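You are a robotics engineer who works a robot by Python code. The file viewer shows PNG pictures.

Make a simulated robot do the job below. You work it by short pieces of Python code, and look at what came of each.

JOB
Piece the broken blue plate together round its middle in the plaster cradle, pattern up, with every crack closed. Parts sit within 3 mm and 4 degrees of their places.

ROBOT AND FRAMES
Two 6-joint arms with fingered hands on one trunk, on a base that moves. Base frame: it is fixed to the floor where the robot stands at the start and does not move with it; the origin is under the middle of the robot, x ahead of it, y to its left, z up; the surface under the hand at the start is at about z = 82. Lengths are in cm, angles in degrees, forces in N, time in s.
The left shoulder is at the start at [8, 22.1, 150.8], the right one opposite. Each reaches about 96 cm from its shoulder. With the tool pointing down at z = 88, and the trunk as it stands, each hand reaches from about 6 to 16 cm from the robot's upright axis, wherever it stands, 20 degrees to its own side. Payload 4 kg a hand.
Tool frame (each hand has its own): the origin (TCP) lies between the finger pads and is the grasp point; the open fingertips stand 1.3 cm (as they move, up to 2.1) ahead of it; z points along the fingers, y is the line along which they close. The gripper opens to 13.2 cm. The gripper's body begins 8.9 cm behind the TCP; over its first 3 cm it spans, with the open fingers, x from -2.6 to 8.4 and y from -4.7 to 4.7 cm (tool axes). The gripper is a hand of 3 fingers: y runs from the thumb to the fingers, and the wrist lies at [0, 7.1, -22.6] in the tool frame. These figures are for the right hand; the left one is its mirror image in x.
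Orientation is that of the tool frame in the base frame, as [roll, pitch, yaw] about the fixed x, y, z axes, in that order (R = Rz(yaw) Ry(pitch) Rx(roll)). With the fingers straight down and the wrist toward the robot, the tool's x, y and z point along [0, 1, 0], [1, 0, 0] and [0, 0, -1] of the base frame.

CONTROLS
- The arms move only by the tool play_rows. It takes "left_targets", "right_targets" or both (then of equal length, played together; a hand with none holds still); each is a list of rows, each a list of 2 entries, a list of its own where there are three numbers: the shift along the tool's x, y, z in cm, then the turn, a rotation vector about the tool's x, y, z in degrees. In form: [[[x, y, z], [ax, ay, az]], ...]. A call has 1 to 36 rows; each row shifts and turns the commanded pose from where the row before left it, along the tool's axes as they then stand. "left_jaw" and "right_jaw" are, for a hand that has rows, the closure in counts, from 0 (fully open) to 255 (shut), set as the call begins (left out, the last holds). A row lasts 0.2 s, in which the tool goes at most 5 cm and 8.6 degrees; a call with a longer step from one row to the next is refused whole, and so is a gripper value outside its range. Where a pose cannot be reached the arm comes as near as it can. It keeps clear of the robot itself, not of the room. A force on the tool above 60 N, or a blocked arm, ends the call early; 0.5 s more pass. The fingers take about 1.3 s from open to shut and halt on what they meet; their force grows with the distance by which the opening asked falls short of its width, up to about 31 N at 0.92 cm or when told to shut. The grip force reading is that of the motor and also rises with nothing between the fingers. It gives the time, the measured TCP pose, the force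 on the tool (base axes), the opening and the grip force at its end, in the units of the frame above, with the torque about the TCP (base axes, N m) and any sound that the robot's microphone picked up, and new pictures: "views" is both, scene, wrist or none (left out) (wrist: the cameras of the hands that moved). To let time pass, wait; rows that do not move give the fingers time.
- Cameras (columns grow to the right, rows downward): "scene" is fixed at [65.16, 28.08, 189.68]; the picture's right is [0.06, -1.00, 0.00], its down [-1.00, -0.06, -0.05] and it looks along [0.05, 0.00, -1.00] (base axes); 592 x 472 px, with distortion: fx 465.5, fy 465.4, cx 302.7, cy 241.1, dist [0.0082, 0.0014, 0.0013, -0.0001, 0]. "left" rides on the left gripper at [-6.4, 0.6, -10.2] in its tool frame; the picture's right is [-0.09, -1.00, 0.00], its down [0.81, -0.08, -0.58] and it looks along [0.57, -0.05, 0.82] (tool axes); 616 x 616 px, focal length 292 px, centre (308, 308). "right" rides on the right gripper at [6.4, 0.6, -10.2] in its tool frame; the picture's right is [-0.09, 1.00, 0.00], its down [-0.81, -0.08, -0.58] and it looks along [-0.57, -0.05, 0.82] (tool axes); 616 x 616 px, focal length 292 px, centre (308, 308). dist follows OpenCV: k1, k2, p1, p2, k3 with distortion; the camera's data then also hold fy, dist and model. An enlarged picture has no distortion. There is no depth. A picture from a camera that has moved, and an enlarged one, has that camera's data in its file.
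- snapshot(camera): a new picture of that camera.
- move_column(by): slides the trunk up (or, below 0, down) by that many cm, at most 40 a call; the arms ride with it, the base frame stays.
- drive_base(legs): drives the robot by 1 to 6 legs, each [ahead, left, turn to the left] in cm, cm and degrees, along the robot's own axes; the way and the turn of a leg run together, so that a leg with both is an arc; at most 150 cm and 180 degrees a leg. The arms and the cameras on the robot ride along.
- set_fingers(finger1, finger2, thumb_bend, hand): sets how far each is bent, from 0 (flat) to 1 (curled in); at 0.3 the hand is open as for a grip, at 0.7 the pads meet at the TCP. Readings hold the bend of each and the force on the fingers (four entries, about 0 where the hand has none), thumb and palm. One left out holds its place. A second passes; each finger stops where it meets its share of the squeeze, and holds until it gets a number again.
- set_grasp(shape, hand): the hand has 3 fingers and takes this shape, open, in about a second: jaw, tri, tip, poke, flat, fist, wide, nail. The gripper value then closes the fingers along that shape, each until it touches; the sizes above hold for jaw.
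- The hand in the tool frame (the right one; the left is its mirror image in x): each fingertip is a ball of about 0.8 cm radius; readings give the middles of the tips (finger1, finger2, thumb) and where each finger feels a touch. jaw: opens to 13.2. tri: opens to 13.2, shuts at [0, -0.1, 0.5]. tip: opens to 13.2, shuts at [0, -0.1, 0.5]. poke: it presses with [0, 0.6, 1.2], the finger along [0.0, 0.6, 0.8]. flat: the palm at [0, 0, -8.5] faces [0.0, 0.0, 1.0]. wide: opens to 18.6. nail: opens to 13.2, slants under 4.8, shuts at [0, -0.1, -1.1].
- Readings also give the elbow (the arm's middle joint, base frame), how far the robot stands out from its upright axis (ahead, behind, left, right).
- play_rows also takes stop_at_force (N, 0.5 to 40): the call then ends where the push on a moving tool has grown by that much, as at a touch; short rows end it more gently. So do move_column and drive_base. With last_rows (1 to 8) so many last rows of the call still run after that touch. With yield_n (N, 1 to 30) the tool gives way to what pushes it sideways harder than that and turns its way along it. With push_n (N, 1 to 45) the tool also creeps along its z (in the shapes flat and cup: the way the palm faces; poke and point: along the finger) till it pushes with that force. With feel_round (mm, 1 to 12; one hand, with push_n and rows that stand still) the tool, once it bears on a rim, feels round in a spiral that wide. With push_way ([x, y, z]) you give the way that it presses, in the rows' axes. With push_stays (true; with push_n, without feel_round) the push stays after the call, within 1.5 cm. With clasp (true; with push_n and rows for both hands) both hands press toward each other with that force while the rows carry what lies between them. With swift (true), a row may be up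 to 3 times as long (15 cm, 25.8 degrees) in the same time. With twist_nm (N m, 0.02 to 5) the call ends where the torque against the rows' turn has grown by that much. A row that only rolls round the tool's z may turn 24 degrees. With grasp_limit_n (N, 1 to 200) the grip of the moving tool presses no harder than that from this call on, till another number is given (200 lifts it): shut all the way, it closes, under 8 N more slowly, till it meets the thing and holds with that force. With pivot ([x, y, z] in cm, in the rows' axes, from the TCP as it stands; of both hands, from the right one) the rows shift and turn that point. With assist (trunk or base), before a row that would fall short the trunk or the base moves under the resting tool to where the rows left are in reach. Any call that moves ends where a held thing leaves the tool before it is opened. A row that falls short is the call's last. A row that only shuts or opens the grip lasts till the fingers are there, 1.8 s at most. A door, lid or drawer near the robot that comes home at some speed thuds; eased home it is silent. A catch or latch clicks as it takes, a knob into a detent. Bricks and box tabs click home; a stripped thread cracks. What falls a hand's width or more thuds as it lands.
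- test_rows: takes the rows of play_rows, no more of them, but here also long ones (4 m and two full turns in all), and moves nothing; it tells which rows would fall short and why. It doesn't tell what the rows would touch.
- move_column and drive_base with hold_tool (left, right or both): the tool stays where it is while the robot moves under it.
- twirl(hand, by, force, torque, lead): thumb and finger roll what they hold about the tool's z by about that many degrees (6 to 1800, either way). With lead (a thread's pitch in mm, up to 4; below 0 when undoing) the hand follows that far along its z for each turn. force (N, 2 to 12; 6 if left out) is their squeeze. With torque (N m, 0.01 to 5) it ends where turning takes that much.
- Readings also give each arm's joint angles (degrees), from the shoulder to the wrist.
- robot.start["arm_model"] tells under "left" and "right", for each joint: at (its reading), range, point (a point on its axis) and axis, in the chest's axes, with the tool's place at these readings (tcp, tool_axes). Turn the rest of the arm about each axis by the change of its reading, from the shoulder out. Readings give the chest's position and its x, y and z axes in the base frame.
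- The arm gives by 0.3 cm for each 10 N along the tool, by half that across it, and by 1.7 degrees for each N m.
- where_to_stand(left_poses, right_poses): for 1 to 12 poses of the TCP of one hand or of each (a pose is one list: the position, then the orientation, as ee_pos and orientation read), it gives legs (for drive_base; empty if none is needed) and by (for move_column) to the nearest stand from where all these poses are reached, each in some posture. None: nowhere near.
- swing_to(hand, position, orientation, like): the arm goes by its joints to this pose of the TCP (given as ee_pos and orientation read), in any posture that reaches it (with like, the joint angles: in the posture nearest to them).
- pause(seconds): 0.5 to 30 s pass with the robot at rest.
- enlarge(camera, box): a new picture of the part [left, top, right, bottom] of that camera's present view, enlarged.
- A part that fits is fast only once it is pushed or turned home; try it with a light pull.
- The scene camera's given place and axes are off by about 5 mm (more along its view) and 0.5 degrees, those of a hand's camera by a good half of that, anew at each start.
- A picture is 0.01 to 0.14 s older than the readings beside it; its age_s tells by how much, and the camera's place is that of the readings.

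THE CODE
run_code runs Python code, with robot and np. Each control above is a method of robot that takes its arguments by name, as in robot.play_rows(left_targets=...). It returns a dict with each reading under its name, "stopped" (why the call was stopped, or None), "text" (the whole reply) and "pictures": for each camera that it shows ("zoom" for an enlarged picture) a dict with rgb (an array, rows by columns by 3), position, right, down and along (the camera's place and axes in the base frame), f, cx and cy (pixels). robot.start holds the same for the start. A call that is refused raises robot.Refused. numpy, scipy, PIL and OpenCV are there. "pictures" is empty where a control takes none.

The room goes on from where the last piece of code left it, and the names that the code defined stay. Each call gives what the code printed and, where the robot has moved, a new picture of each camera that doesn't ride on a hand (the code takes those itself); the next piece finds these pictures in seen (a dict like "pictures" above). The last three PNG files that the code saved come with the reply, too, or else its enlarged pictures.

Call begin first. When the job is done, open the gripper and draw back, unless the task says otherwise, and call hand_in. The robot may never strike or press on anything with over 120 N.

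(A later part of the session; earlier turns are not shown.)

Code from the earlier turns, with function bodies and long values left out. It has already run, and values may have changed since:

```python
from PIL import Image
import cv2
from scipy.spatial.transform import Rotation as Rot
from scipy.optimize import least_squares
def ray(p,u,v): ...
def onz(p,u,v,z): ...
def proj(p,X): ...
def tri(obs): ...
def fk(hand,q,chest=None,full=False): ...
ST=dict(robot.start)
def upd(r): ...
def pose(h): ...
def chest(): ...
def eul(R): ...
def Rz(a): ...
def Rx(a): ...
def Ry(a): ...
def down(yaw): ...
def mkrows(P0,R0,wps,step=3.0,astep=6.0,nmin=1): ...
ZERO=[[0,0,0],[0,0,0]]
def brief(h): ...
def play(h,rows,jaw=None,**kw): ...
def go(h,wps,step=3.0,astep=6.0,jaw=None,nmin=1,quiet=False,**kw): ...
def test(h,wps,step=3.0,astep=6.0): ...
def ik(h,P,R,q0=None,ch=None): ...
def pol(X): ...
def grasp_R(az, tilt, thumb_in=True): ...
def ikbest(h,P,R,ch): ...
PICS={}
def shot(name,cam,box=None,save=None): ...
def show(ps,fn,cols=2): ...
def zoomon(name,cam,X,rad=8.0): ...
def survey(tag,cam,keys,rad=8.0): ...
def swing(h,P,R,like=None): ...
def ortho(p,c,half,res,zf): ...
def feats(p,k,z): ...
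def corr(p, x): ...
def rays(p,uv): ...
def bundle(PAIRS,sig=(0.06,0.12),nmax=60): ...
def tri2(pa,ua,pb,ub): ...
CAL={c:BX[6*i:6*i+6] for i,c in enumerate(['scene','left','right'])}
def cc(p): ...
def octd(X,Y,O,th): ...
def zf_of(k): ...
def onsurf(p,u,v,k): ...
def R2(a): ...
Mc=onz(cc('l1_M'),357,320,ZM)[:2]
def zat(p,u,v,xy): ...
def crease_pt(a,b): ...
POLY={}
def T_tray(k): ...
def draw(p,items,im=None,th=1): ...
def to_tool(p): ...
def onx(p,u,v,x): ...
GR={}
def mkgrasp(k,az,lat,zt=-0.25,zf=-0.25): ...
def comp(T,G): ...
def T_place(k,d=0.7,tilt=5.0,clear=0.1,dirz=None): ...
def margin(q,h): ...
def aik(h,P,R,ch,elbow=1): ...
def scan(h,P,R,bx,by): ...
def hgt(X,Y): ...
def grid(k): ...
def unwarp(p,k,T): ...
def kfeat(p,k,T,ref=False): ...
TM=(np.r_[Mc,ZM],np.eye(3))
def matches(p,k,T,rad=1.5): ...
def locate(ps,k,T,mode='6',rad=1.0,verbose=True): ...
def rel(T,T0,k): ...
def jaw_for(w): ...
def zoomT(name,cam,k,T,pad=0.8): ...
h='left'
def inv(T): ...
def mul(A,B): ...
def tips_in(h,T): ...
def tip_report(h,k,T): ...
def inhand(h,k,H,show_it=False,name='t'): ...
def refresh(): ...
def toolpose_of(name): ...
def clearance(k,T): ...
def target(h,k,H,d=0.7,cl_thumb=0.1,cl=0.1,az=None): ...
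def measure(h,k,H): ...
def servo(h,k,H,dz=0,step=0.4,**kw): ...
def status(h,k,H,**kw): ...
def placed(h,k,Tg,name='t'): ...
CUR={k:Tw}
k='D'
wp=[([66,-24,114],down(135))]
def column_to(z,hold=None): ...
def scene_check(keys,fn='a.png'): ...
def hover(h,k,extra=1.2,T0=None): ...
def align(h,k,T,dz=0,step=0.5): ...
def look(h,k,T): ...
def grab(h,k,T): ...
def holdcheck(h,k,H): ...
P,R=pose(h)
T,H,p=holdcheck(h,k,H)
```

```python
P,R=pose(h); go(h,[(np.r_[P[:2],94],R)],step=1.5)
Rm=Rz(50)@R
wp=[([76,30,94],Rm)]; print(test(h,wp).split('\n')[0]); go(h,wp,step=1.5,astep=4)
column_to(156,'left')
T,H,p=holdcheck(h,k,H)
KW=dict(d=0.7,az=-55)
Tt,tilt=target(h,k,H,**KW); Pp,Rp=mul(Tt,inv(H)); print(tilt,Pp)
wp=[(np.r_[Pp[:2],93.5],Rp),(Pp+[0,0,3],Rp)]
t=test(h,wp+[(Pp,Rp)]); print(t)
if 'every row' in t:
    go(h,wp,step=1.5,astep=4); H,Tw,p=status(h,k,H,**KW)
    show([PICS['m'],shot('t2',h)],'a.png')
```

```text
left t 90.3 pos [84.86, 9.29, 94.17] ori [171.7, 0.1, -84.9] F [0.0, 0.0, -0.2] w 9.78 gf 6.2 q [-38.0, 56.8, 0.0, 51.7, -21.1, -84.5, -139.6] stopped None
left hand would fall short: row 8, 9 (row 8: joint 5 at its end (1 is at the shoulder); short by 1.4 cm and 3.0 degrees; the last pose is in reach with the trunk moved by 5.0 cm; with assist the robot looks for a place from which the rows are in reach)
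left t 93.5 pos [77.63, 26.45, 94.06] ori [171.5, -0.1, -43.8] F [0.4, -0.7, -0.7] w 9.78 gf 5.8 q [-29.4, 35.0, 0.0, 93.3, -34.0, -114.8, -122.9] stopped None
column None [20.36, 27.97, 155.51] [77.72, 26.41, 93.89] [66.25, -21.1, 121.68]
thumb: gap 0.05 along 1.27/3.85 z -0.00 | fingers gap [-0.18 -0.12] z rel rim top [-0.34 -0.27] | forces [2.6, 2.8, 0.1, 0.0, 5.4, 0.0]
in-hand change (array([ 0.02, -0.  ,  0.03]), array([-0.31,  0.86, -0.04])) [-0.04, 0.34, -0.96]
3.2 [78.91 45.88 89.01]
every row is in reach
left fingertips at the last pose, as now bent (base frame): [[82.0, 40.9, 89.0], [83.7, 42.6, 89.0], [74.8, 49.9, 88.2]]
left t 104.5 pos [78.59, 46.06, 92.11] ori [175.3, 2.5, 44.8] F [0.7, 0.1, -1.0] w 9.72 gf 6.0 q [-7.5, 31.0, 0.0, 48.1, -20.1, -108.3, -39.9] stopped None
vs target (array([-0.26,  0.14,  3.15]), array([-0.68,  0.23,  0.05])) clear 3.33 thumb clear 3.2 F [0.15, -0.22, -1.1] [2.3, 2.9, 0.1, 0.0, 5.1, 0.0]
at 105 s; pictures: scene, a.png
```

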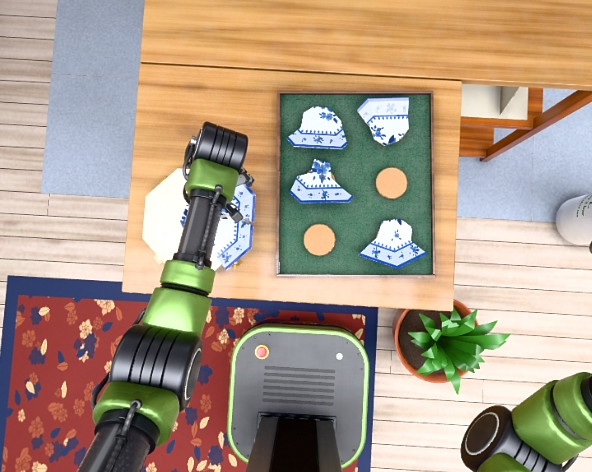

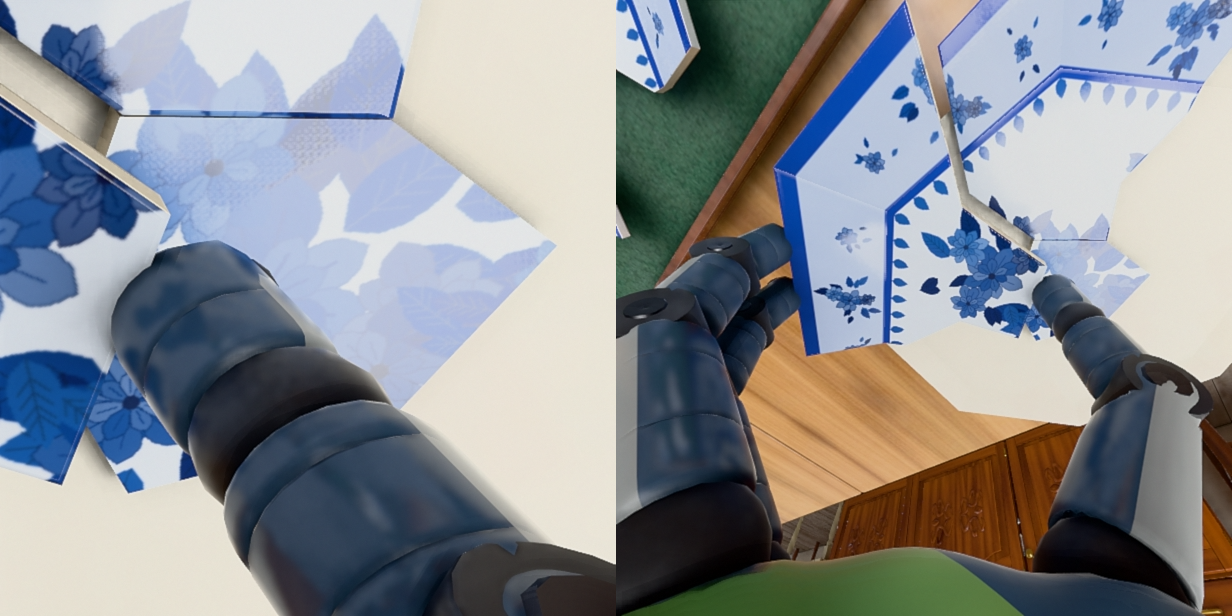

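```python
CUR={'M':TM,'E':(TM[0]+[-0.01,0.08,0],Rz(-0.12))}
def zoom_try(name,cam,k,T):
    try:
        p=robot.snapshot(camera=cam)['pictures'][cam]; pc=corr(p,CAL[cam]); X=POLY[k]@T[1].T+T[0]
        if ((X-pc['position'])@pc['along']).min()<1: return None
        uv=proj(pc,X); lo=np.maximum(uv.min(0)-12,0); hi=np.minimum(uv.max(0)+12,616)
        if (hi-lo).min()<40: return None
        return cc(shot(name,cam,[lo[0],lo[1],hi[0],hi[1]]))
    except robot.Refused as e: print(e); return None
def frame(h,skip=()):
    # seen pose of the plate frame, from all placed parts
    MM=[]
    for kk,Tk in CUR.items():
        if kk in skip: continue
        p=zoom_try('m' if kk=='M' else 'n'+kk,h,kk,Tk)
        if p is None: continue
        A,uv=matches(p,kk,Tk,0.5)
        if len(A): MM.append((kk,p,A@Tk[1].T+Tk[0]-TM[0],uv))
    mk=lambda x:(TM[0]+x[:3],Rot.from_rotvec(np.radians(x[3:])).as_matrix())
    def f(x):
        t,R=mk(x); return np.concatenate([((proj(p,A@R.T+t)-uv)*((A@R.T+t-p['position'])@p['along'])[:,None]/p['f']).ravel() for _,p,A,uv in MM]+[x[3:]*.03,x[:3]*.03])
    x=np.zeros(6)
    for fs in (0.2,0.05,0.02): x=least_squares(f,x,loss='cauchy',f_scale=fs).x
    e=np.linalg.norm(f(x)[:-6].reshape(-1,2),axis=1); i=0; s=''
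    for kk,p,A,uv in MM: s+=' %s %d/%d'%(kk,(e[i:i+len(A)]<.05).sum(),len(A)); i+=len(A)
    print('frame',x,s); return mk(x)
def measure(h,k,H):
    refresh()
    T=mul(pose(h),H); p=zoomT('t',h,k,T); T=locate(p,k,T,verbose=False)
    H=mul(inv(toolpose_of('t')),T); Tm=frame(h,skip=(k,))
    return H,mul(mul(TM,inv(Tm)),T),p,Tm
def gaps(k,T):
    from scipy.spatial import cKDTree
    def dens(kk,Tk):
        P=POLY[kk]@Tk[1].T+Tk[0]; return np.vstack([np.linspace(a,b,int(np.linalg.norm(b-a)/.02)+2) for a,b in zip(P,np.roll(P,-1,0))])[:,:2],P[:,:2]
    X,_=dens(k,T); out={}
    for kk,Tk in CUR.items():
        if kk==k: continue
        _,P=dens(kk,Tk); c=(P-Mc).astype(np.float32).reshape(-1,1,2)
        d=min(-cv2.pointPolygonTest(c,(float(x),float(y)),True) for x,y in (X-Mc))
        if d<2: out[kk]=round(d,2)
    return out
H=servo(h,k,H,0.9,**KW)
H=servo(h,k,H,0.0,step=0.25,**KW)
H,Tw,p=status(h,k,H,**KW); print(gaps(k,Tw))
show([PICS['m'],shot('t2',h)],'a.png')
```

```text
frame [ 0.13 -0.11 -0.06  0.01  0.04  0.09]  M 164/175 E 690/701
now vs target (array([-0.26,  0.13,  3.19]), array([-0.71,  0.19,  0.08])) tilt 3.3 M err (array([ 0.13, -0.11, -0.06]), array([0.01, 0.04, 0.09]))
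left t 107.2 pos [79.02, 45.82, 89.89] ori [175.5, 1.9, 44.8] F [-0.2, 0.6, -1.4] w 9.72 gf 5.9 q [-7.9, 34.0, 0.0, 38.9, -19.9, -102.3, -37.1] stopped None
frame [ 0.12 -0.17 -0.08 -0.01  0.07  0.16]  M 222/230 E 347/357
now vs target (array([ 0.14, -0.  ,  0.95]), array([-0.08, -0.3 ,  0.09])) tilt 3.3 M err (array([ 0.12, -0.17, -0.08]), array([-0.01,  0.07,  0.16]))
left t 109.0 pos [78.99, 45.77, 88.79] ori [176.0, 1.4, 44.9] F [0.0, 0.1, -0.2] w 9.72 gf 6.2 q [-8.1, 35.9, 0.0, 33.2, -20.0, -99.1, -35.5] stopped None
frame [ 0.15 -0.18 -0.13 -0.07  0.08  0.14]  M 371/376 E 323/331
vs target (array([-0.01,  0.03, -0.07]), array([0.2 , 0.23, 0.05])) clear 0.04 thumb clear 0.07 F [-0.06, 0.3, -0.79] [2.4, 3.1, 0.0, 0.0, 5.4, 0.0]
{'M': 0.66, 'E': 0.19}
at 110 s; pictures: scene, a.png
```

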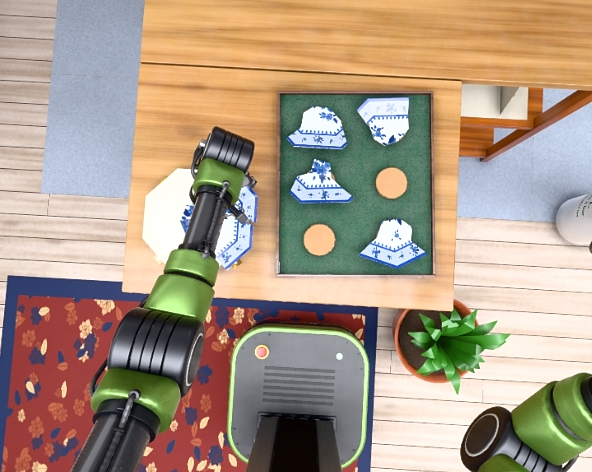

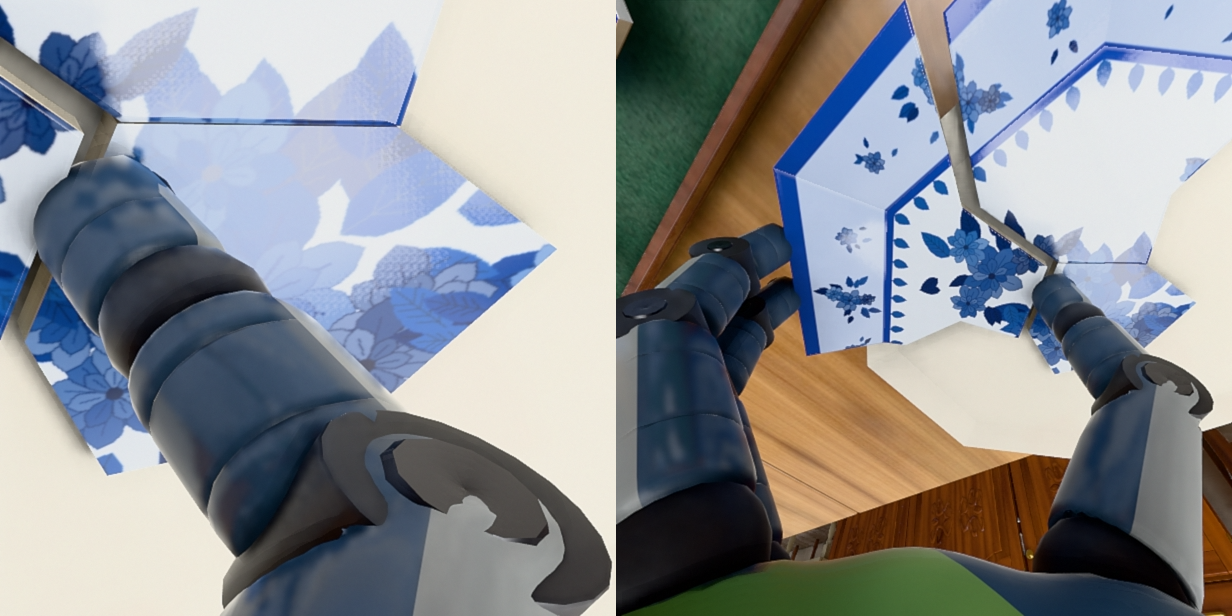

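```python
def release(h,k,Tw):
    r=play(h,[ZERO]*3,jaw=jaw_for(GR[k]['w']+0.9)); brief(h)
    print([(a,b) for a,b in r.items() if 'sound' in a or 'hear' in a])
    refresh(); Tm=frame(h,skip=(k,))
    p=zoomT('t',h,k,Tm); T=locate(p,k,Tm,rad=1.5)
    Tw=mul(mul(TM,inv(Tm)),T); print(k,'vs home',rel(Tw,TM,k),'clear',clearance(k,Tw).round(2))
    show([draw(p,[(k,T,(255,0,0))]),shot('t2',h)],'a.png'); return Tw
Tw=release(h,k,Tw); CUR[k]=Tw
```

```text
left t 110.8 pos [78.98, 45.77, 88.81] ori [176.0, 1.4, 44.8] F [0.4, 0.0, 1.0] w 10.97 gf 0.0 q [-8.1, 35.9, 0.0, 33.3, -20.0, -99.1, -35.6] stopped None
[]
frame [ 0.15 -0.17 -0.12 -0.09  0.07  0.15]  M 472/473 E 327/335
D inliers 1390 / 1407 med 0.006
D vs home (array([0.  , 0.03, 0.02]), array([-0.1 , -0.05, -0.01])) clear 0.0
at 111 s; pictures: scene, a.png
```

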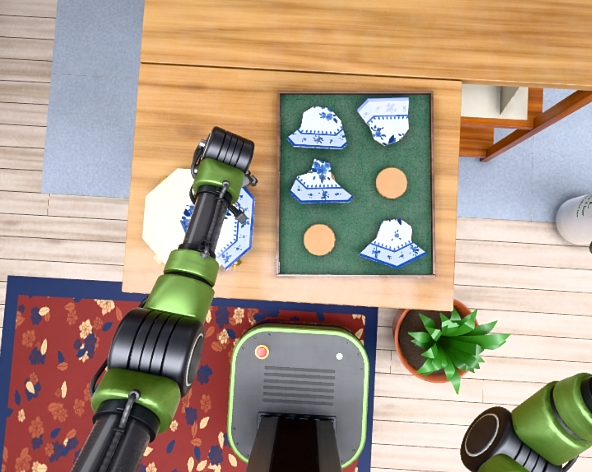

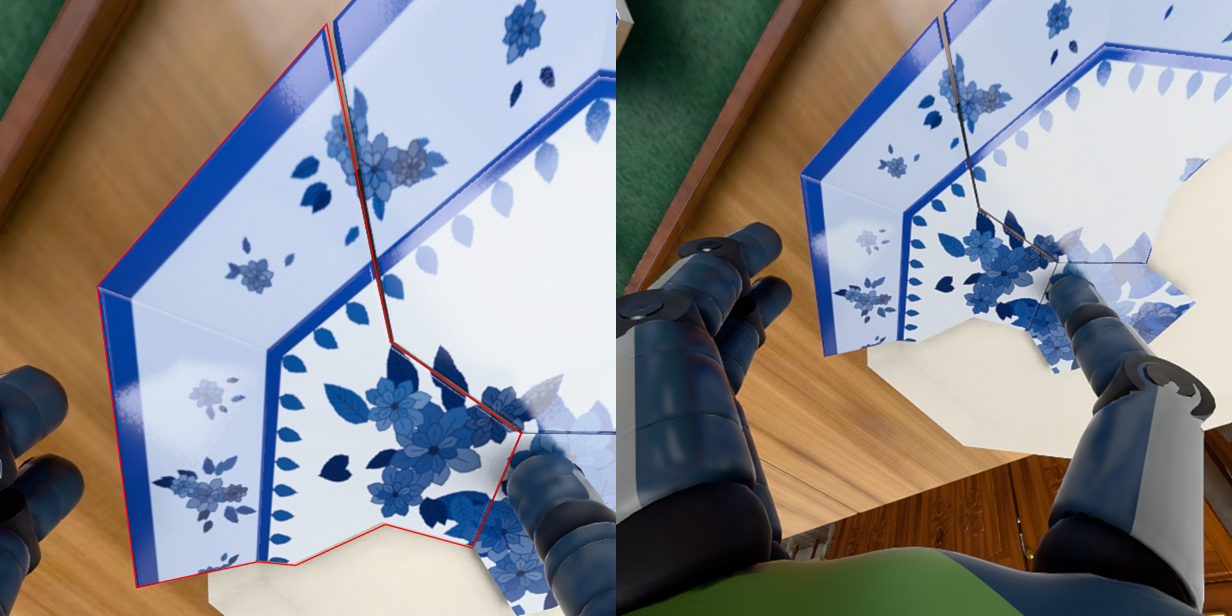

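```python
P,R=pose(h); go(h,[(P+[0,0,2],R)],step=.5); 
wp=[(P+[0,0,5],R),([76,36,96],grasp_R(235,8.4)),([80,28,96],grasp_R(185,8.4))]; print(test(h,wp).split('\n')[0]); go(h,wp,step=2,astep=5)
q,sl=aik('left',*pose('left'),chest()); print(q,ST['left_joint angles'])
k='A'; Pp,Rp=comp(T_place(k,tilt=4),GR[k])
for bx in (20,22,24,26):
    for cz in (149,151,153,155,157,159):
        row=[]
        for dz,tl in ((0,0),(1.5,2),(4,8)):
            Rr=Rot.from_rotvec(-Rp[:,0]*np.radians(tl)).as_matrix()@Rp
            q,sl=aik('left',Pp+[0,0,dz],Rr,(np.array([bx+.4,28,cz]),np.eye(3)))
            row.append((None if q is None else round(q[5]),round(sl,1)))
        print(bx,cz,row)
scene_check('MED')
```

```text
left t 112.5 pos [78.9, 45.77, 90.73] ori [176.0, 1.4, 44.8] F [0.3, 0.8, 0.8] w 10.97 gf 0.0 q [-8.2, 33.1, 0.0, 41.7, -20.4, -104.4, -37.5] stopped None
every row is in reach
left t 118.8 pos [80.03, 28.02, 96.11] ori [171.2, -0.4, -85.1] F [-0.4, -0.4, 0.4] w 10.97 gf 0.1 q [-24.8, 24.3, 0.0, 66.1, -16.2, -63.3, -146.7] stopped None
[ -25.83   26.43    0.     62.72  -17.39  -62.81 -145.13] [-24.8, 24.3, 0.0, 66.1, -16.2, -63.3, -146.7]
20 149 [(-114, np.float64(1.7)), (-118, np.float64(3.3)), (-121, np.float64(6.8))]
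20 151 [(-108, np.float64(0.7)), (-113, np.float64(2.2)), (-117, np.float64(5.8))]
20 153 [(None, np.float64(-0.4)), (-108, np.float64(1.2)), (-114, np.float64(4.8))]
20 155 [(None, np.float64(-1.6)), (-98, np.float64(0.1)), (-110, np.float64(3.7))]
20 157 [(None, np.float64(-2.7)), (None, np.float64(-1.1)), (-105, np.float64(2.6))]
20 159 [(None, np.float64(-3.9)), (None, np.float64(-2.3)), (-99, np.float64(1.4))]
22 149 [(-119, np.float64(3.4)), (-121, np.float64(5.0)), (-123, np.float64(8.6))]
22 151 [(-114, np.float64(2.4)), (-117, np.float64(3.9)), (-120, np.float64(7.5))]
22 153 [(-108, np.float64(1.2)), (-113, np.float64(2.8)), (-116, np.float64(6.5))]
22 155 [(-98, np.float64(0.1)), (-108, np.float64(1.7)), (-113, np.float64(5.3))]
22 157 [(None, np.float64(-1.1)), (-101, np.float64(0.5)), (-109, np.float64(4.2))]
22 159 [(None, np.float64(-2.4)), (None, np.float64(-0.7)), (-104, np.float64(3.0))]
24 149 [(-122, np.float64(5.1)), (-124, np.float64(6.7)), (-125, np.float64(10.3))]
24 151 [(-118, np.float64(4.0)), (-120, np.float64(5.6)), (-122, np.float64(9.2))]
24 153 [(-113, np.float64(2.9)), (-116, np.float64(4.5)), (-119, np.float64(8.1))]
24 155 [(-108, np.float64(1.7)), (-112, np.float64(3.3)), (-115, np.float64(7.0))]
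24 157 [(-100, np.float64(0.5)), (-107, np.float64(2.1)), (-111, np.float64(5.8))]
24 159 [(None, np.float64(-0.8)), (-100, np.float64(0.9)), (-107, np.float64(4.6))]
26 149 [(-124, np.float64(6.8)), (-126, np.float64(8.4)), (-127, np.float64(12.0))]
26 151 [(-121, np.float64(5.7)), (-123, np.float64(7.3)), (-124, np.float64(10.9))]
26 153 [(-116, np.float64(4.5)), (-119, np.float64(6.1)), (-120, np.float64(9.8))]
26 155 [(-112, np.float64(3.3)), (-115, np.float64(4.9)), (-117, np.float64(8.6))]
26 157 [(-107, np.float64(2.0)), (-111, np.float64(3.7)), (-113, np.float64(7.4))]
26 159 [(-100, np.float64(0.7)), (-106, np.float64(2.4)), (-109, np.float64(6.1))]
M (array([-0., -0.,  0.]), array([0.  , 0.  , 0.03]))
E (array([-0.01,  0.08,  0.  ]), array([ 0.  ,  0.  , -0.12]))
D (array([0.01, 0.03, 0.02]), array([-0.1 , -0.05,  0.06]))
at 119 s; pictures: scene, a.png
```

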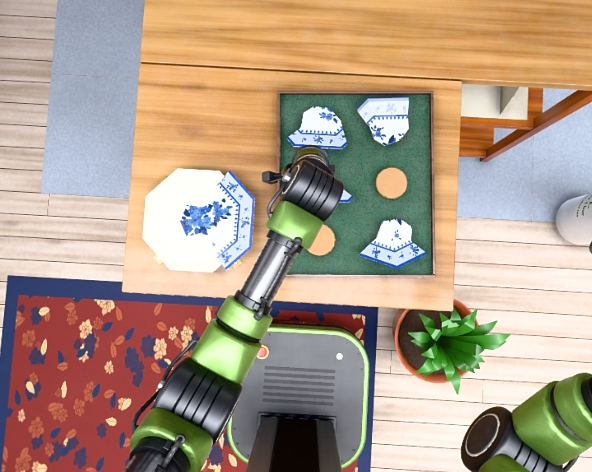

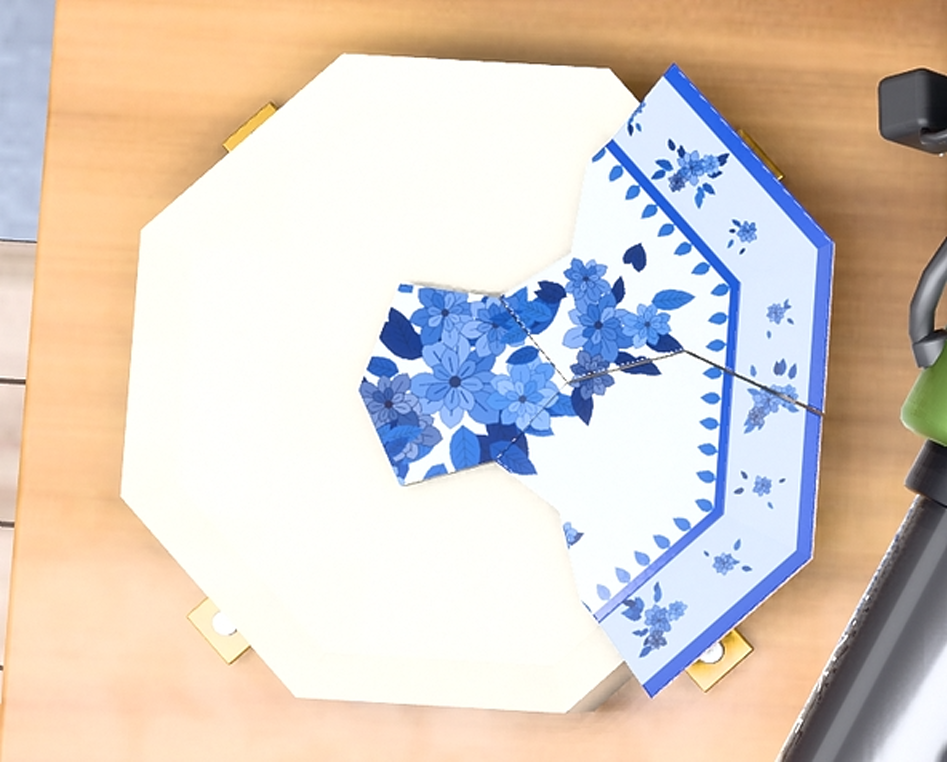

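```python
r=upd(robot.drive_base(legs=[[4,0,0]])); print(r['stopped'],r['robot x, y, heading'],r['left_ee_pos'])
column_to(132,'left')
k='A'
T=hover(h,k)
if T is not None:
    T=align(h,k,T,1.2); T=align(h,k,T,-0.05,0.3); T,H,p=look(h,k,T)
    show([draw(p,[(k,T,(255,0,0))]),shot('t2',h)],'a.png')
```

```text
None [23.87, 28.45, 0.0] [83.83, 28.09, 96.31]
column None [24.22, 28.1, 132.22] [83.98, 27.87, 96.25] [70.19, -21.1, 97.99]
every row is in reach
left t 127.4 pos [96.81, 27.05, 89.18] ori [171.7, 0.0, -89.7] F [0.7, -0.3, -0.5] w 11.18 gf 0.0 q [-21.0, 49.1, 0.0, 51.2, -11.6, -70.5, -158.0] stopped None
A inliers 1428 / 1448 med 0.005
(array([ 0.06,  0.08, -0.09]), array([-0.06,  0.1 , -0.02]))
left t 129.9 pos [96.77, 26.9, 86.92] ori [171.2, 0.0, -89.8] F [-0.4, -0.4, 0.6] w 11.18 gf 0.1 q [-21.1, 49.5, 0.0, 46.4, -11.8, -66.7, -157.1] stopped None
left t 131.8 pos [96.84, 26.84, 85.56] ori [171.5, -0.3, -90.2] F [0.5, -0.4, -0.8] w 11.18 gf 0.1 q [-21.0, 49.2, 0.0, 45.0, -11.6, -64.6, -157.1] stopped None
thumb: gap 0.70 along 1.56/3.50 z -0.38 | fingers gap [0.7  0.74] z rel rim top [-0.21 -0.21] | forces [0.0, 0.0, 0.0, 0.0, 0.0, 0.0]
at 132 s; pictures: scene, a.png
```

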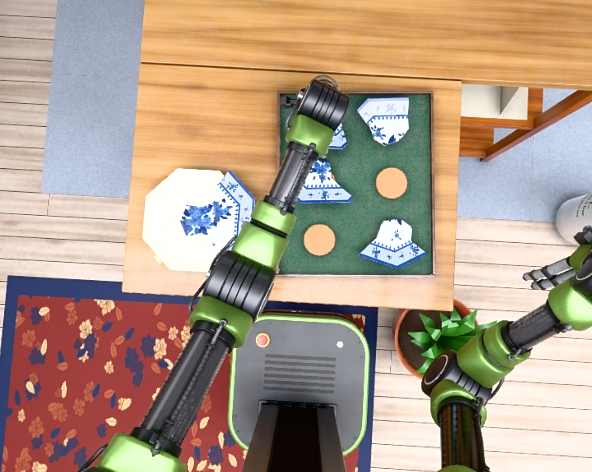

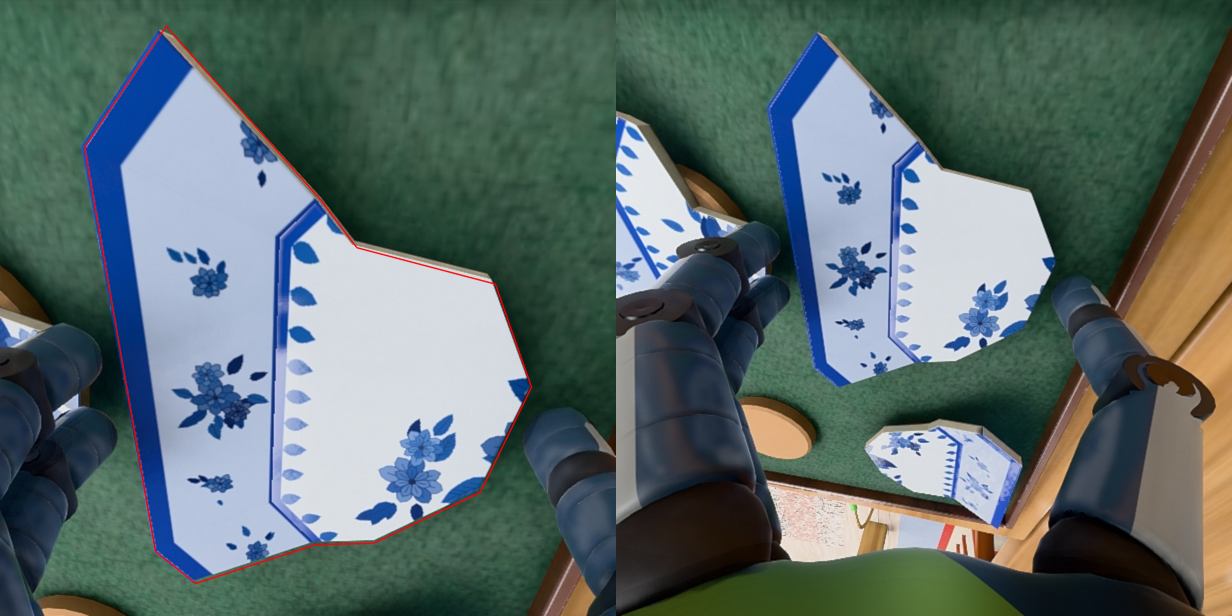

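```python
T,H,p=grab(h,k,T)
P,R=pose(h); go(h,[(P+[0,0,1.2],R)],step=0.4)
T,H,p=holdcheck(h,k,H)
P,R=pose(h); wp=[(np.r_[P[:2],93.5],R),([80,32,93.5],Rz(20)@R)]; t=test(h,wp); print(t.split('\n')[0])
if 'every row' in t and ST[h+'_grip_width']>9:
    go(h,wp,step=1.5,astep=4)
    column_to(157,'left')
    T,H,p=holdcheck(h,k,H)
    KW=dict(d=0.7,az=12)
    Tt,tilt=target(h,k,H,**KW); Pp,Rp=mul(Tt,inv(H)); print(tilt,Pp)
    def tl(R,a): return Rot.from_rotvec(-R[:,0]*np.radians(a)).as_matrix()@R
    wp=[([81,44,93],grasp_R(270,10)),([82.5,53,93],tl(Rp,8)),(Pp+[0,0,2.5],tl(Rp,4))]
    print(test(h,wp+[(Pp,Rp)]))
show([draw(p,[(k,T,(255,0,0))]),shot('t2',h)],'a.png')
```

```text
left t 134.2 pos [96.82, 26.83, 85.52] ori [171.5, -0.3, -90.2] F [0.6, -0.3, 0.5] w 9.44 gf 6.0 q [-21.0, 49.2, 0.0, 45.0, -11.6, -64.6, -157.0] stopped None
thumb: gap -0.20 along 1.63/3.50 z -0.24 | fingers gap [-0.19 -0.14] z rel rim top [-0.39 -0.36] | forces [2.8, 2.9, 0.0, 0.0, 5.8, 0.0]
moved by closing (array([-0.08,  0.01,  0.  ]), array([ 0.01, -0.08,  0.17]))
left t 136.0 pos [96.92, 26.73, 86.84] ori [171.4, -0.3, -90.2] F [-1.6, 0.3, -1.8] w 9.45 gf 5.4 q [-21.0, 49.2, 0.0, 47.0, -11.5, -66.6, -157.5] stopped None
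thumb: gap -0.19 along 1.64/3.50 z -0.22 | fingers gap [-0.19 -0.14] z rel rim top [-0.37 -0.34] | forces [2.9, 2.9, 0.0, 0.1, 5.6, 0.1]
in-hand change (array([-0.  , -0.  ,  0.02]), array([ 0.04,  0.06, -0.02])) [-0.23, -0.46, -1.17]
every row is in reach
left t 140.5 pos [79.87, 31.92, 93.61] ori [171.2, -0.3, -70.2] F [-0.5, -0.3, -2.1] w 9.45 gf 6.4 q [-23.5, 24.0, 0.0, 103.2, -21.0, -102.1, -145.8] stopped None
column None [24.22, 27.96, 157.06] [79.99, 32.21, 93.46] [70.15, -21.18, 122.92]
thumb: gap -0.15 along 1.67/3.50 z -0.11 | fingers gap [-0.21 -0.2 ] z rel rim top [-0.38 -0.4 ] | forces [2.9, 2.9, 0.0, 0.0, 5.8, 0.0]
in-hand change (array([-0.01,  0.04,  0.03]), array([-0.87,  0.12, -0.19])) [-0.1, 0.13, -1.47]
4.1000000000000005 [82.63 53.41 88.96]
every row is in reach
left fingertips at the last pose, as now bent (base frame): [[88.1, 52.0, 89.0], [88.1, 54.4, 89.0], [76.9, 53.3, 88.4]]
at 145 s; pictures: scene, a.png
```

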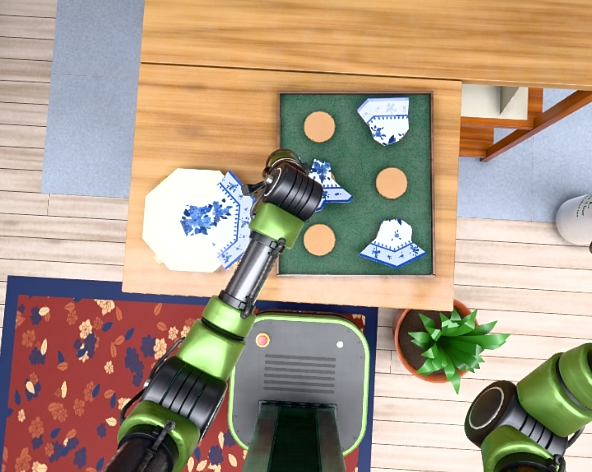

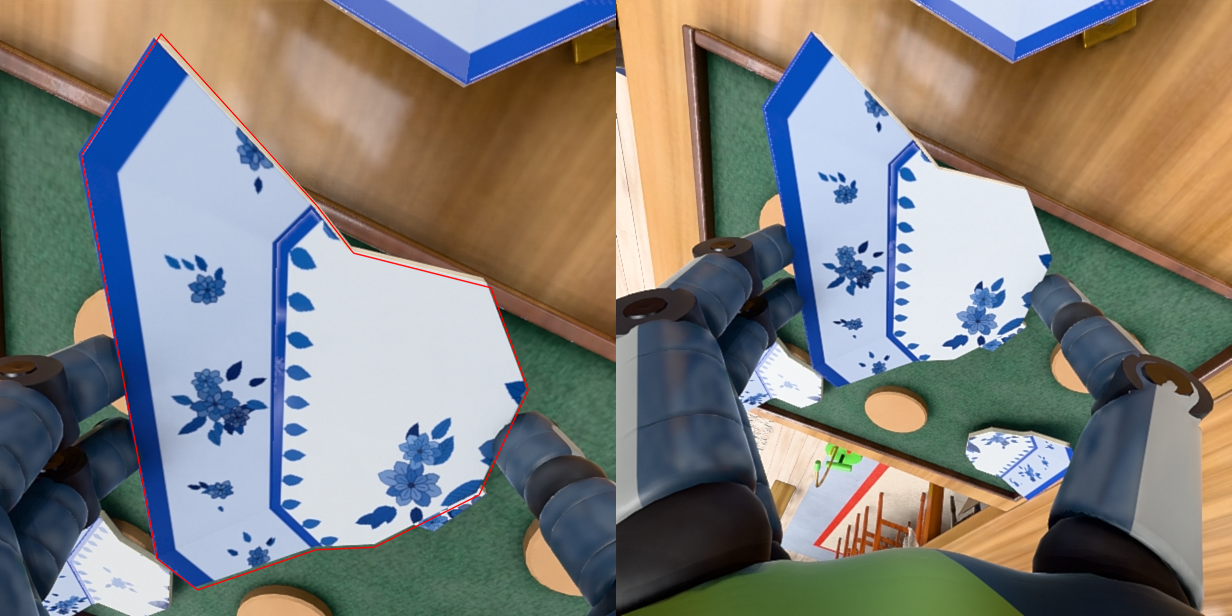

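```python
go(h,wp,step=1.5,astep=4)
H,Tw,p=status(h,k,H,**KW); tip_report(h,k,mul(pose(h),H)); print(gaps(k,Tw))
P0,R0=mul(Tw,inv(H)); Tt,tilt=target(h,k,H,**KW); P1,R1=mul(Tt,inv(H))
print(robot.test_rows(left_targets=mkrows(P0,R0,[(P1+[0,0,.9],R1),(P1,R1)],.4,2))['text'])
show([draw(cc(PICS['t']),[(k,mul(toolpose_of('t'),H),(255,0,0))]),shot('t2',h)],'a.png')
```

```text
left t 155.1 pos [82.6, 53.31, 91.79] ori [172.6, 0.0, 89.3] F [0.0, 0.3, -1.5] w 9.39 gf 6.4 q [3.1, 30.0, 0.0, 47.4, -2.2, -109.8, -4.1] stopped None
frame [ 0.19 -0.14 -0.15  0.15 -0.18  0.15]  M 91/101 E 60/65 D 649/655
vs target (array([-0.06, -0.09,  2.91]), array([ 0.07, -3.56, -0.08])) clear 3.14 thumb clear 2.62 F [-0.11, -0.16, -0.98] [2.9, 2.9, 0.0, 0.0, 5.7, 0.0]
thumb: gap -0.13 along 1.68/3.50 z -0.07 | fingers gap [-0.22 -0.21] z rel rim top [-0.39 -0.41] | forces [2.9, 2.9, 0.0, 0.0, 5.7, 0.0]
{'M': 0.6, 'D': 0.1}
every row is in reach
left fingertips at the last pose, as now bent (base frame): [[88.3, 52.1, 88.7], [88.3, 54.5, 88.7], [77.1, 53.4, 88.1]]
at 156 s; pictures: scene, a.png
```

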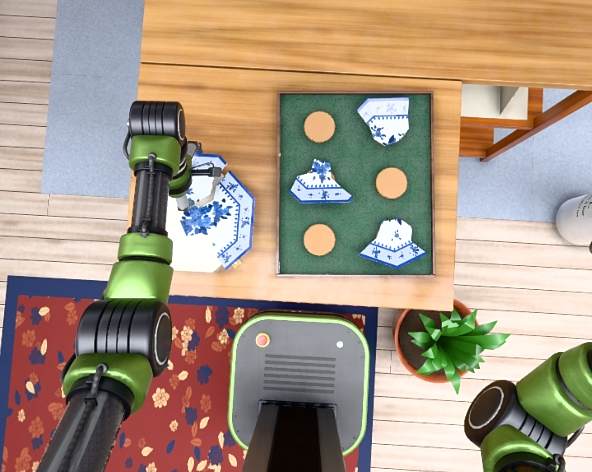

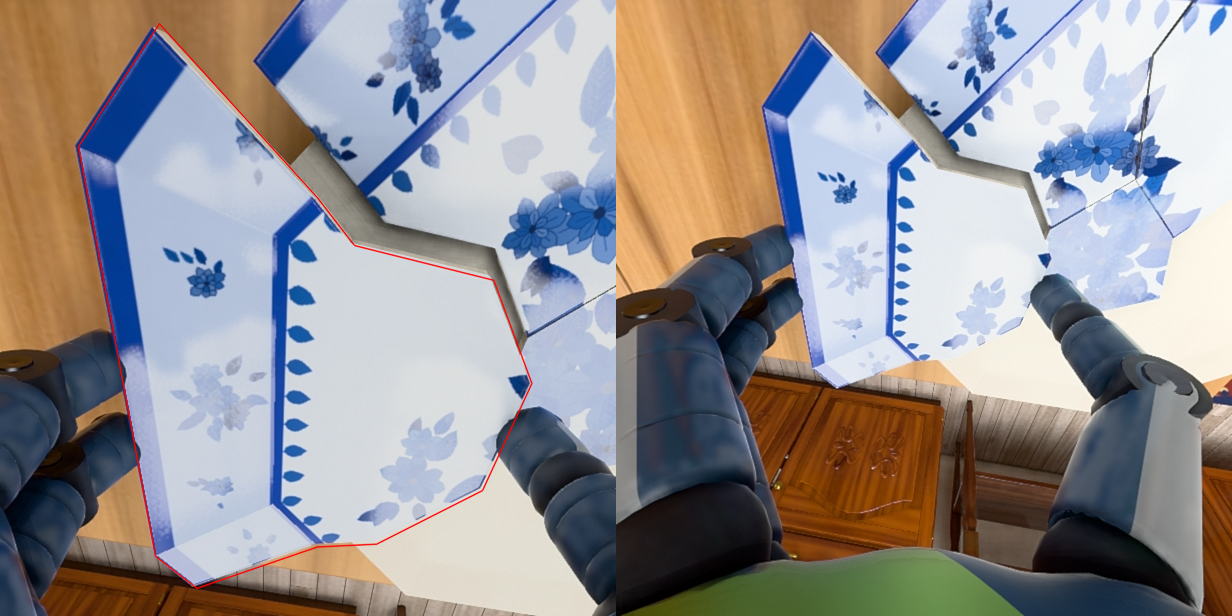

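```python
H=servo(h,k,H,0.9,**KW)
H=servo(h,k,H,0.05,step=0.25,**KW)
H,Tw,p=status(h,k,H,**KW); print(gaps(k,Tw))
show([PICS['m'],shot('t2',h)],'a.png')
```

```text
frame [ 0.17 -0.14 -0.16  0.18 -0.21  0.14]  M 93/99 E 64/70 D 600/605
now vs target (array([-0.08, -0.09,  2.91]), array([-0.01, -3.54, -0.1 ])) tilt 3.8 M err (array([ 0.17, -0.14, -0.16]), array([ 0.18, -0.21,  0.14]))
left t 157.7 pos [82.77, 53.36, 89.74] ori [176.0, 0.0, 89.3] F [-0.2, 0.5, -1.4] w 9.39 gf 6.5 q [3.1, 38.0, 0.0, 29.3, -2.2, -103.1, -3.8] stopped None
frame [ 0.14  0.03 -0.03  0.2   0.04  0.08]  M 152/158 E 29/30 D 696/704
now vs target (array([ 0.01, -0.07,  0.94]), array([-0.03, -0.21, -0.08])) tilt 3.8 M err (array([ 0.14,  0.03, -0.03]), array([0.2 , 0.04, 0.08]))
left t 159.4 pos [82.7, 53.53, 88.87] ori [176.6, -0.4, 89.7] F [-0.1, -0.3, -2.4] w 9.39 gf 6.1 q [3.0, 42.6, 0.0, 18.3, -2.3, -97.3, -2.9] stopped None
frame [ 0.26 -0.21 -0.1   0.11 -0.04  0.08]  M 263/270 E 14/14 D 481/485
vs target (array([-0.1 ,  0.02,  0.05]), array([0.43, 0.21, 0.35])) clear 0.14 thumb clear 0.18 F [0.01, -0.04, -1.23] [2.9, 3.0, 0.1, 0.0, 5.7, 0.0]
{'M': 0.57, 'D': 0.18}
at 160 s; pictures: scene, a.png
```

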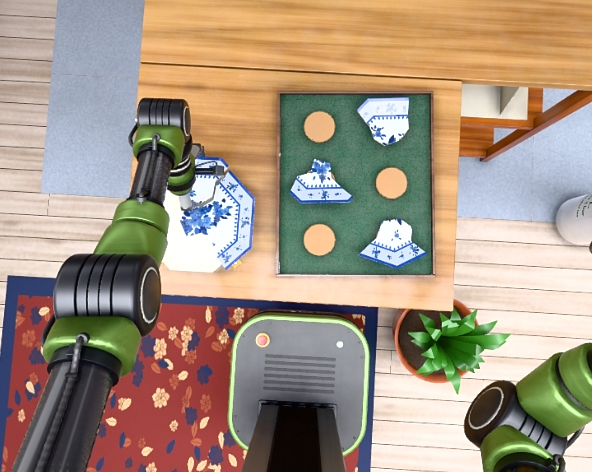

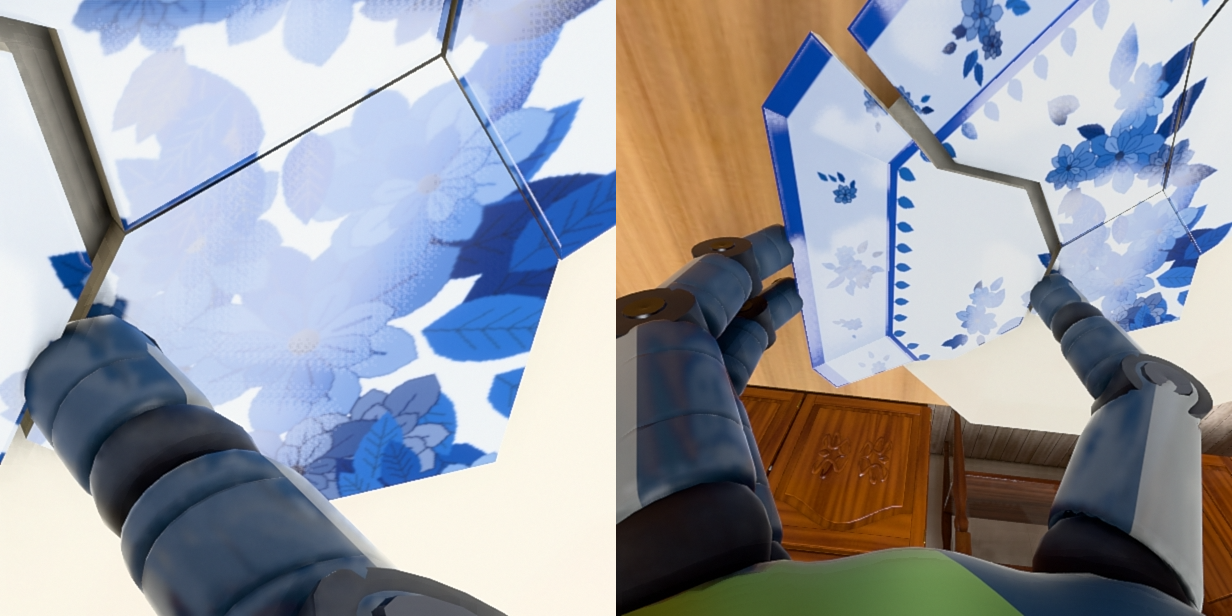

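```python
Tw=release(h,k,Tw); CUR[k]=Tw
```

```text
left t 161.6 pos [82.65, 53.57, 88.85] ori [176.5, -0.3, 89.8] F [0.4, 0.9, -0.8] w 10.82 gf 0.0 q [3.1, 42.3, 0.0, 18.9, -2.3, -97.4, -3.0] stopped None
[]
frame [ 0.26 -0.21 -0.09  0.05 -0.07  0.05]  M 266/277 E 24/24 D 507/513
A inliers 435 / 446 med 0.007
A vs home (array([-0.07,  0.03, -0.02]), array([ 0.09,  0.03, -0.19])) clear -0.02
at 162 s; pictures: scene, a.png
```

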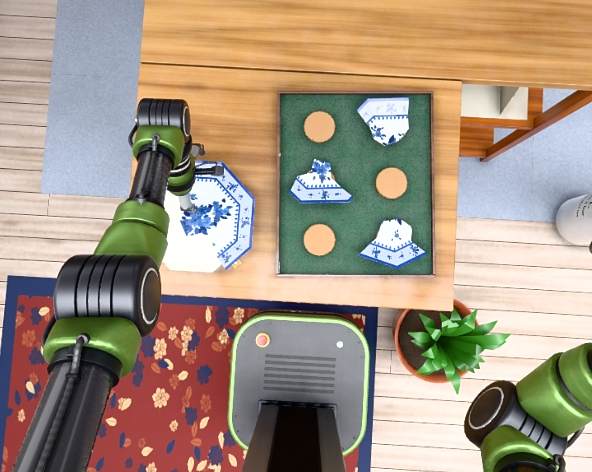

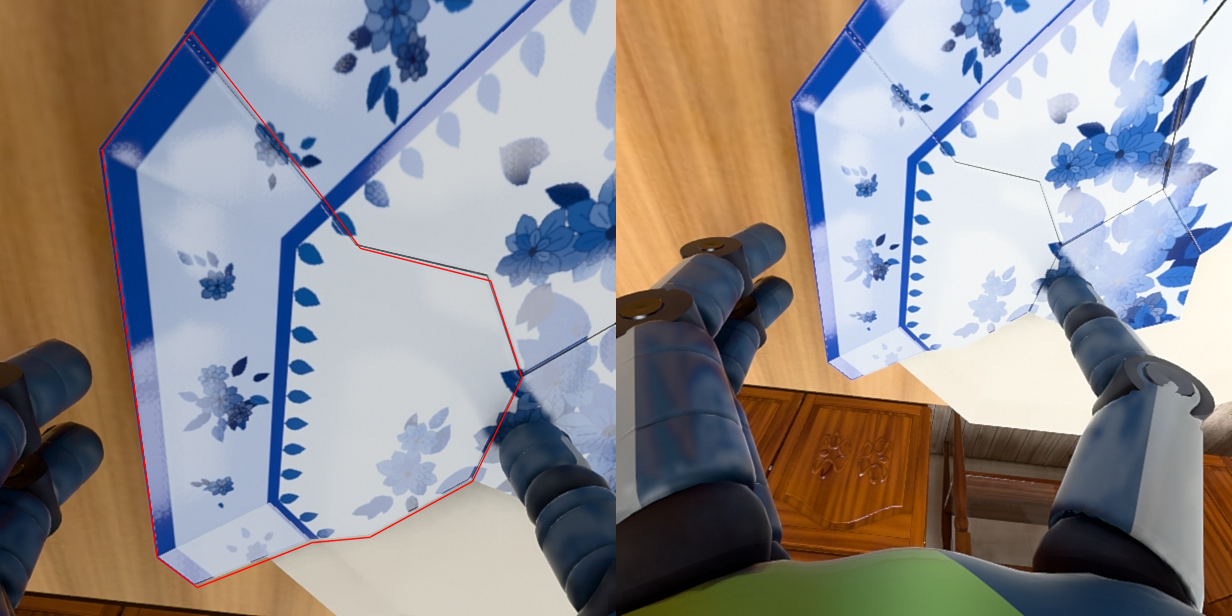

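```python
P,R=pose(h); go(h,[(P+[0,0,2],R)],step=.5)
wp=[(P+[0,0,4.5],tl(R,8)),([81,44,95],grasp_R(270,10)),([73,18,97],grasp_R(190,8.4))]; t=test(h,wp); print(t.split('\n')[0])
go(h,wp,step=2,astep=5)
column_to(150.5,'left')
k='F'
T=hover(h,k)
if T is not None:
    T=align(h,k,T,1.2); T=align(h,k,T,-0.08,0.3); T,H,p=look(h,k,T)
    show([draw(p,[(k,T,(255,0,0))]),shot('t2',h)],'b.png')
scene_check('MEDA')
```

```text
left t 163.3 pos [82.66, 53.34, 90.74] ori [176.4, -0.4, 89.7] F [-0.2, -0.3, -0.1] w 10.82 gf 0.1 q [3.1, 36.6, 0.0, 33.6, -2.4, -106.4, -3.5] stopped None
every row is in reach
left t 171.8 pos [72.9, 18.0, 97.16] ori [171.5, -0.1, -80.2] F [0.1, -0.1, 0.1] w 10.82 gf 0.1 q [-41.3, 17.8, 0.0, 75.6, -25.0, -73.8, -126.1] stopped None
column None [24.19, 27.86, 150.77] [73.0, 18.12, 97.33] [70.26, -21.18, 116.46]
every row is in reach
left t 175.9 pos [71.73, 8.87, 89.22] ori [172.2, 0.0, -82.9] F [0.9, 0.0, 0.9] w 11.81 gf 0.0 q [-49.7, 28.4, 0.0, 56.4, -28.5, -68.1, -116.5] stopped None
F inliers 1159 / 1169 med 0.004
(array([-0.02,  0.09, -0.06]), array([ 0.08,  0.17, -0.01]))
left t 178.4 pos [71.68, 8.73, 86.92] ori [172.2, 0.0, -82.9] F [-0.2, 0.6, 0.4] w 11.81 gf 0.0 q [-49.6, 29.4, 0.0, 50.6, -29.5, -63.9, -114.2] stopped None
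left t 180.5 pos [71.49, 8.78, 85.6] ori [172.0, 0.4, -83.0] F [-0.5, -0.9, 0.5] w 11.81 gf 0.0 q [-49.9, 30.8, 0.0, 46.2, -30.5, -61.9, -112.4] stopped None
thumb: gap 0.66 along 2.41/4.01 z -0.36 | fingers gap [0.7  0.69] z rel rim top [-0.22 -0.28] | forces [0.0, 0.0, 0.0, 0.0, 0.0, 0.0]
M (array([-0., -0.,  0.]), array([0.  , 0.  , 0.01]))
E (array([-0.01,  0.08,  0.  ]), array([ 0.  ,  0.  , -0.11]))
D (array([-0.  ,  0.02,  0.02]), array([-0.1 , -0.05,  0.04]))
A (array([-0.08,  0.02, -0.02]), array([ 0.09,  0.03, -0.17]))
at 181 s; pictures: scene, b.png, a.png
```

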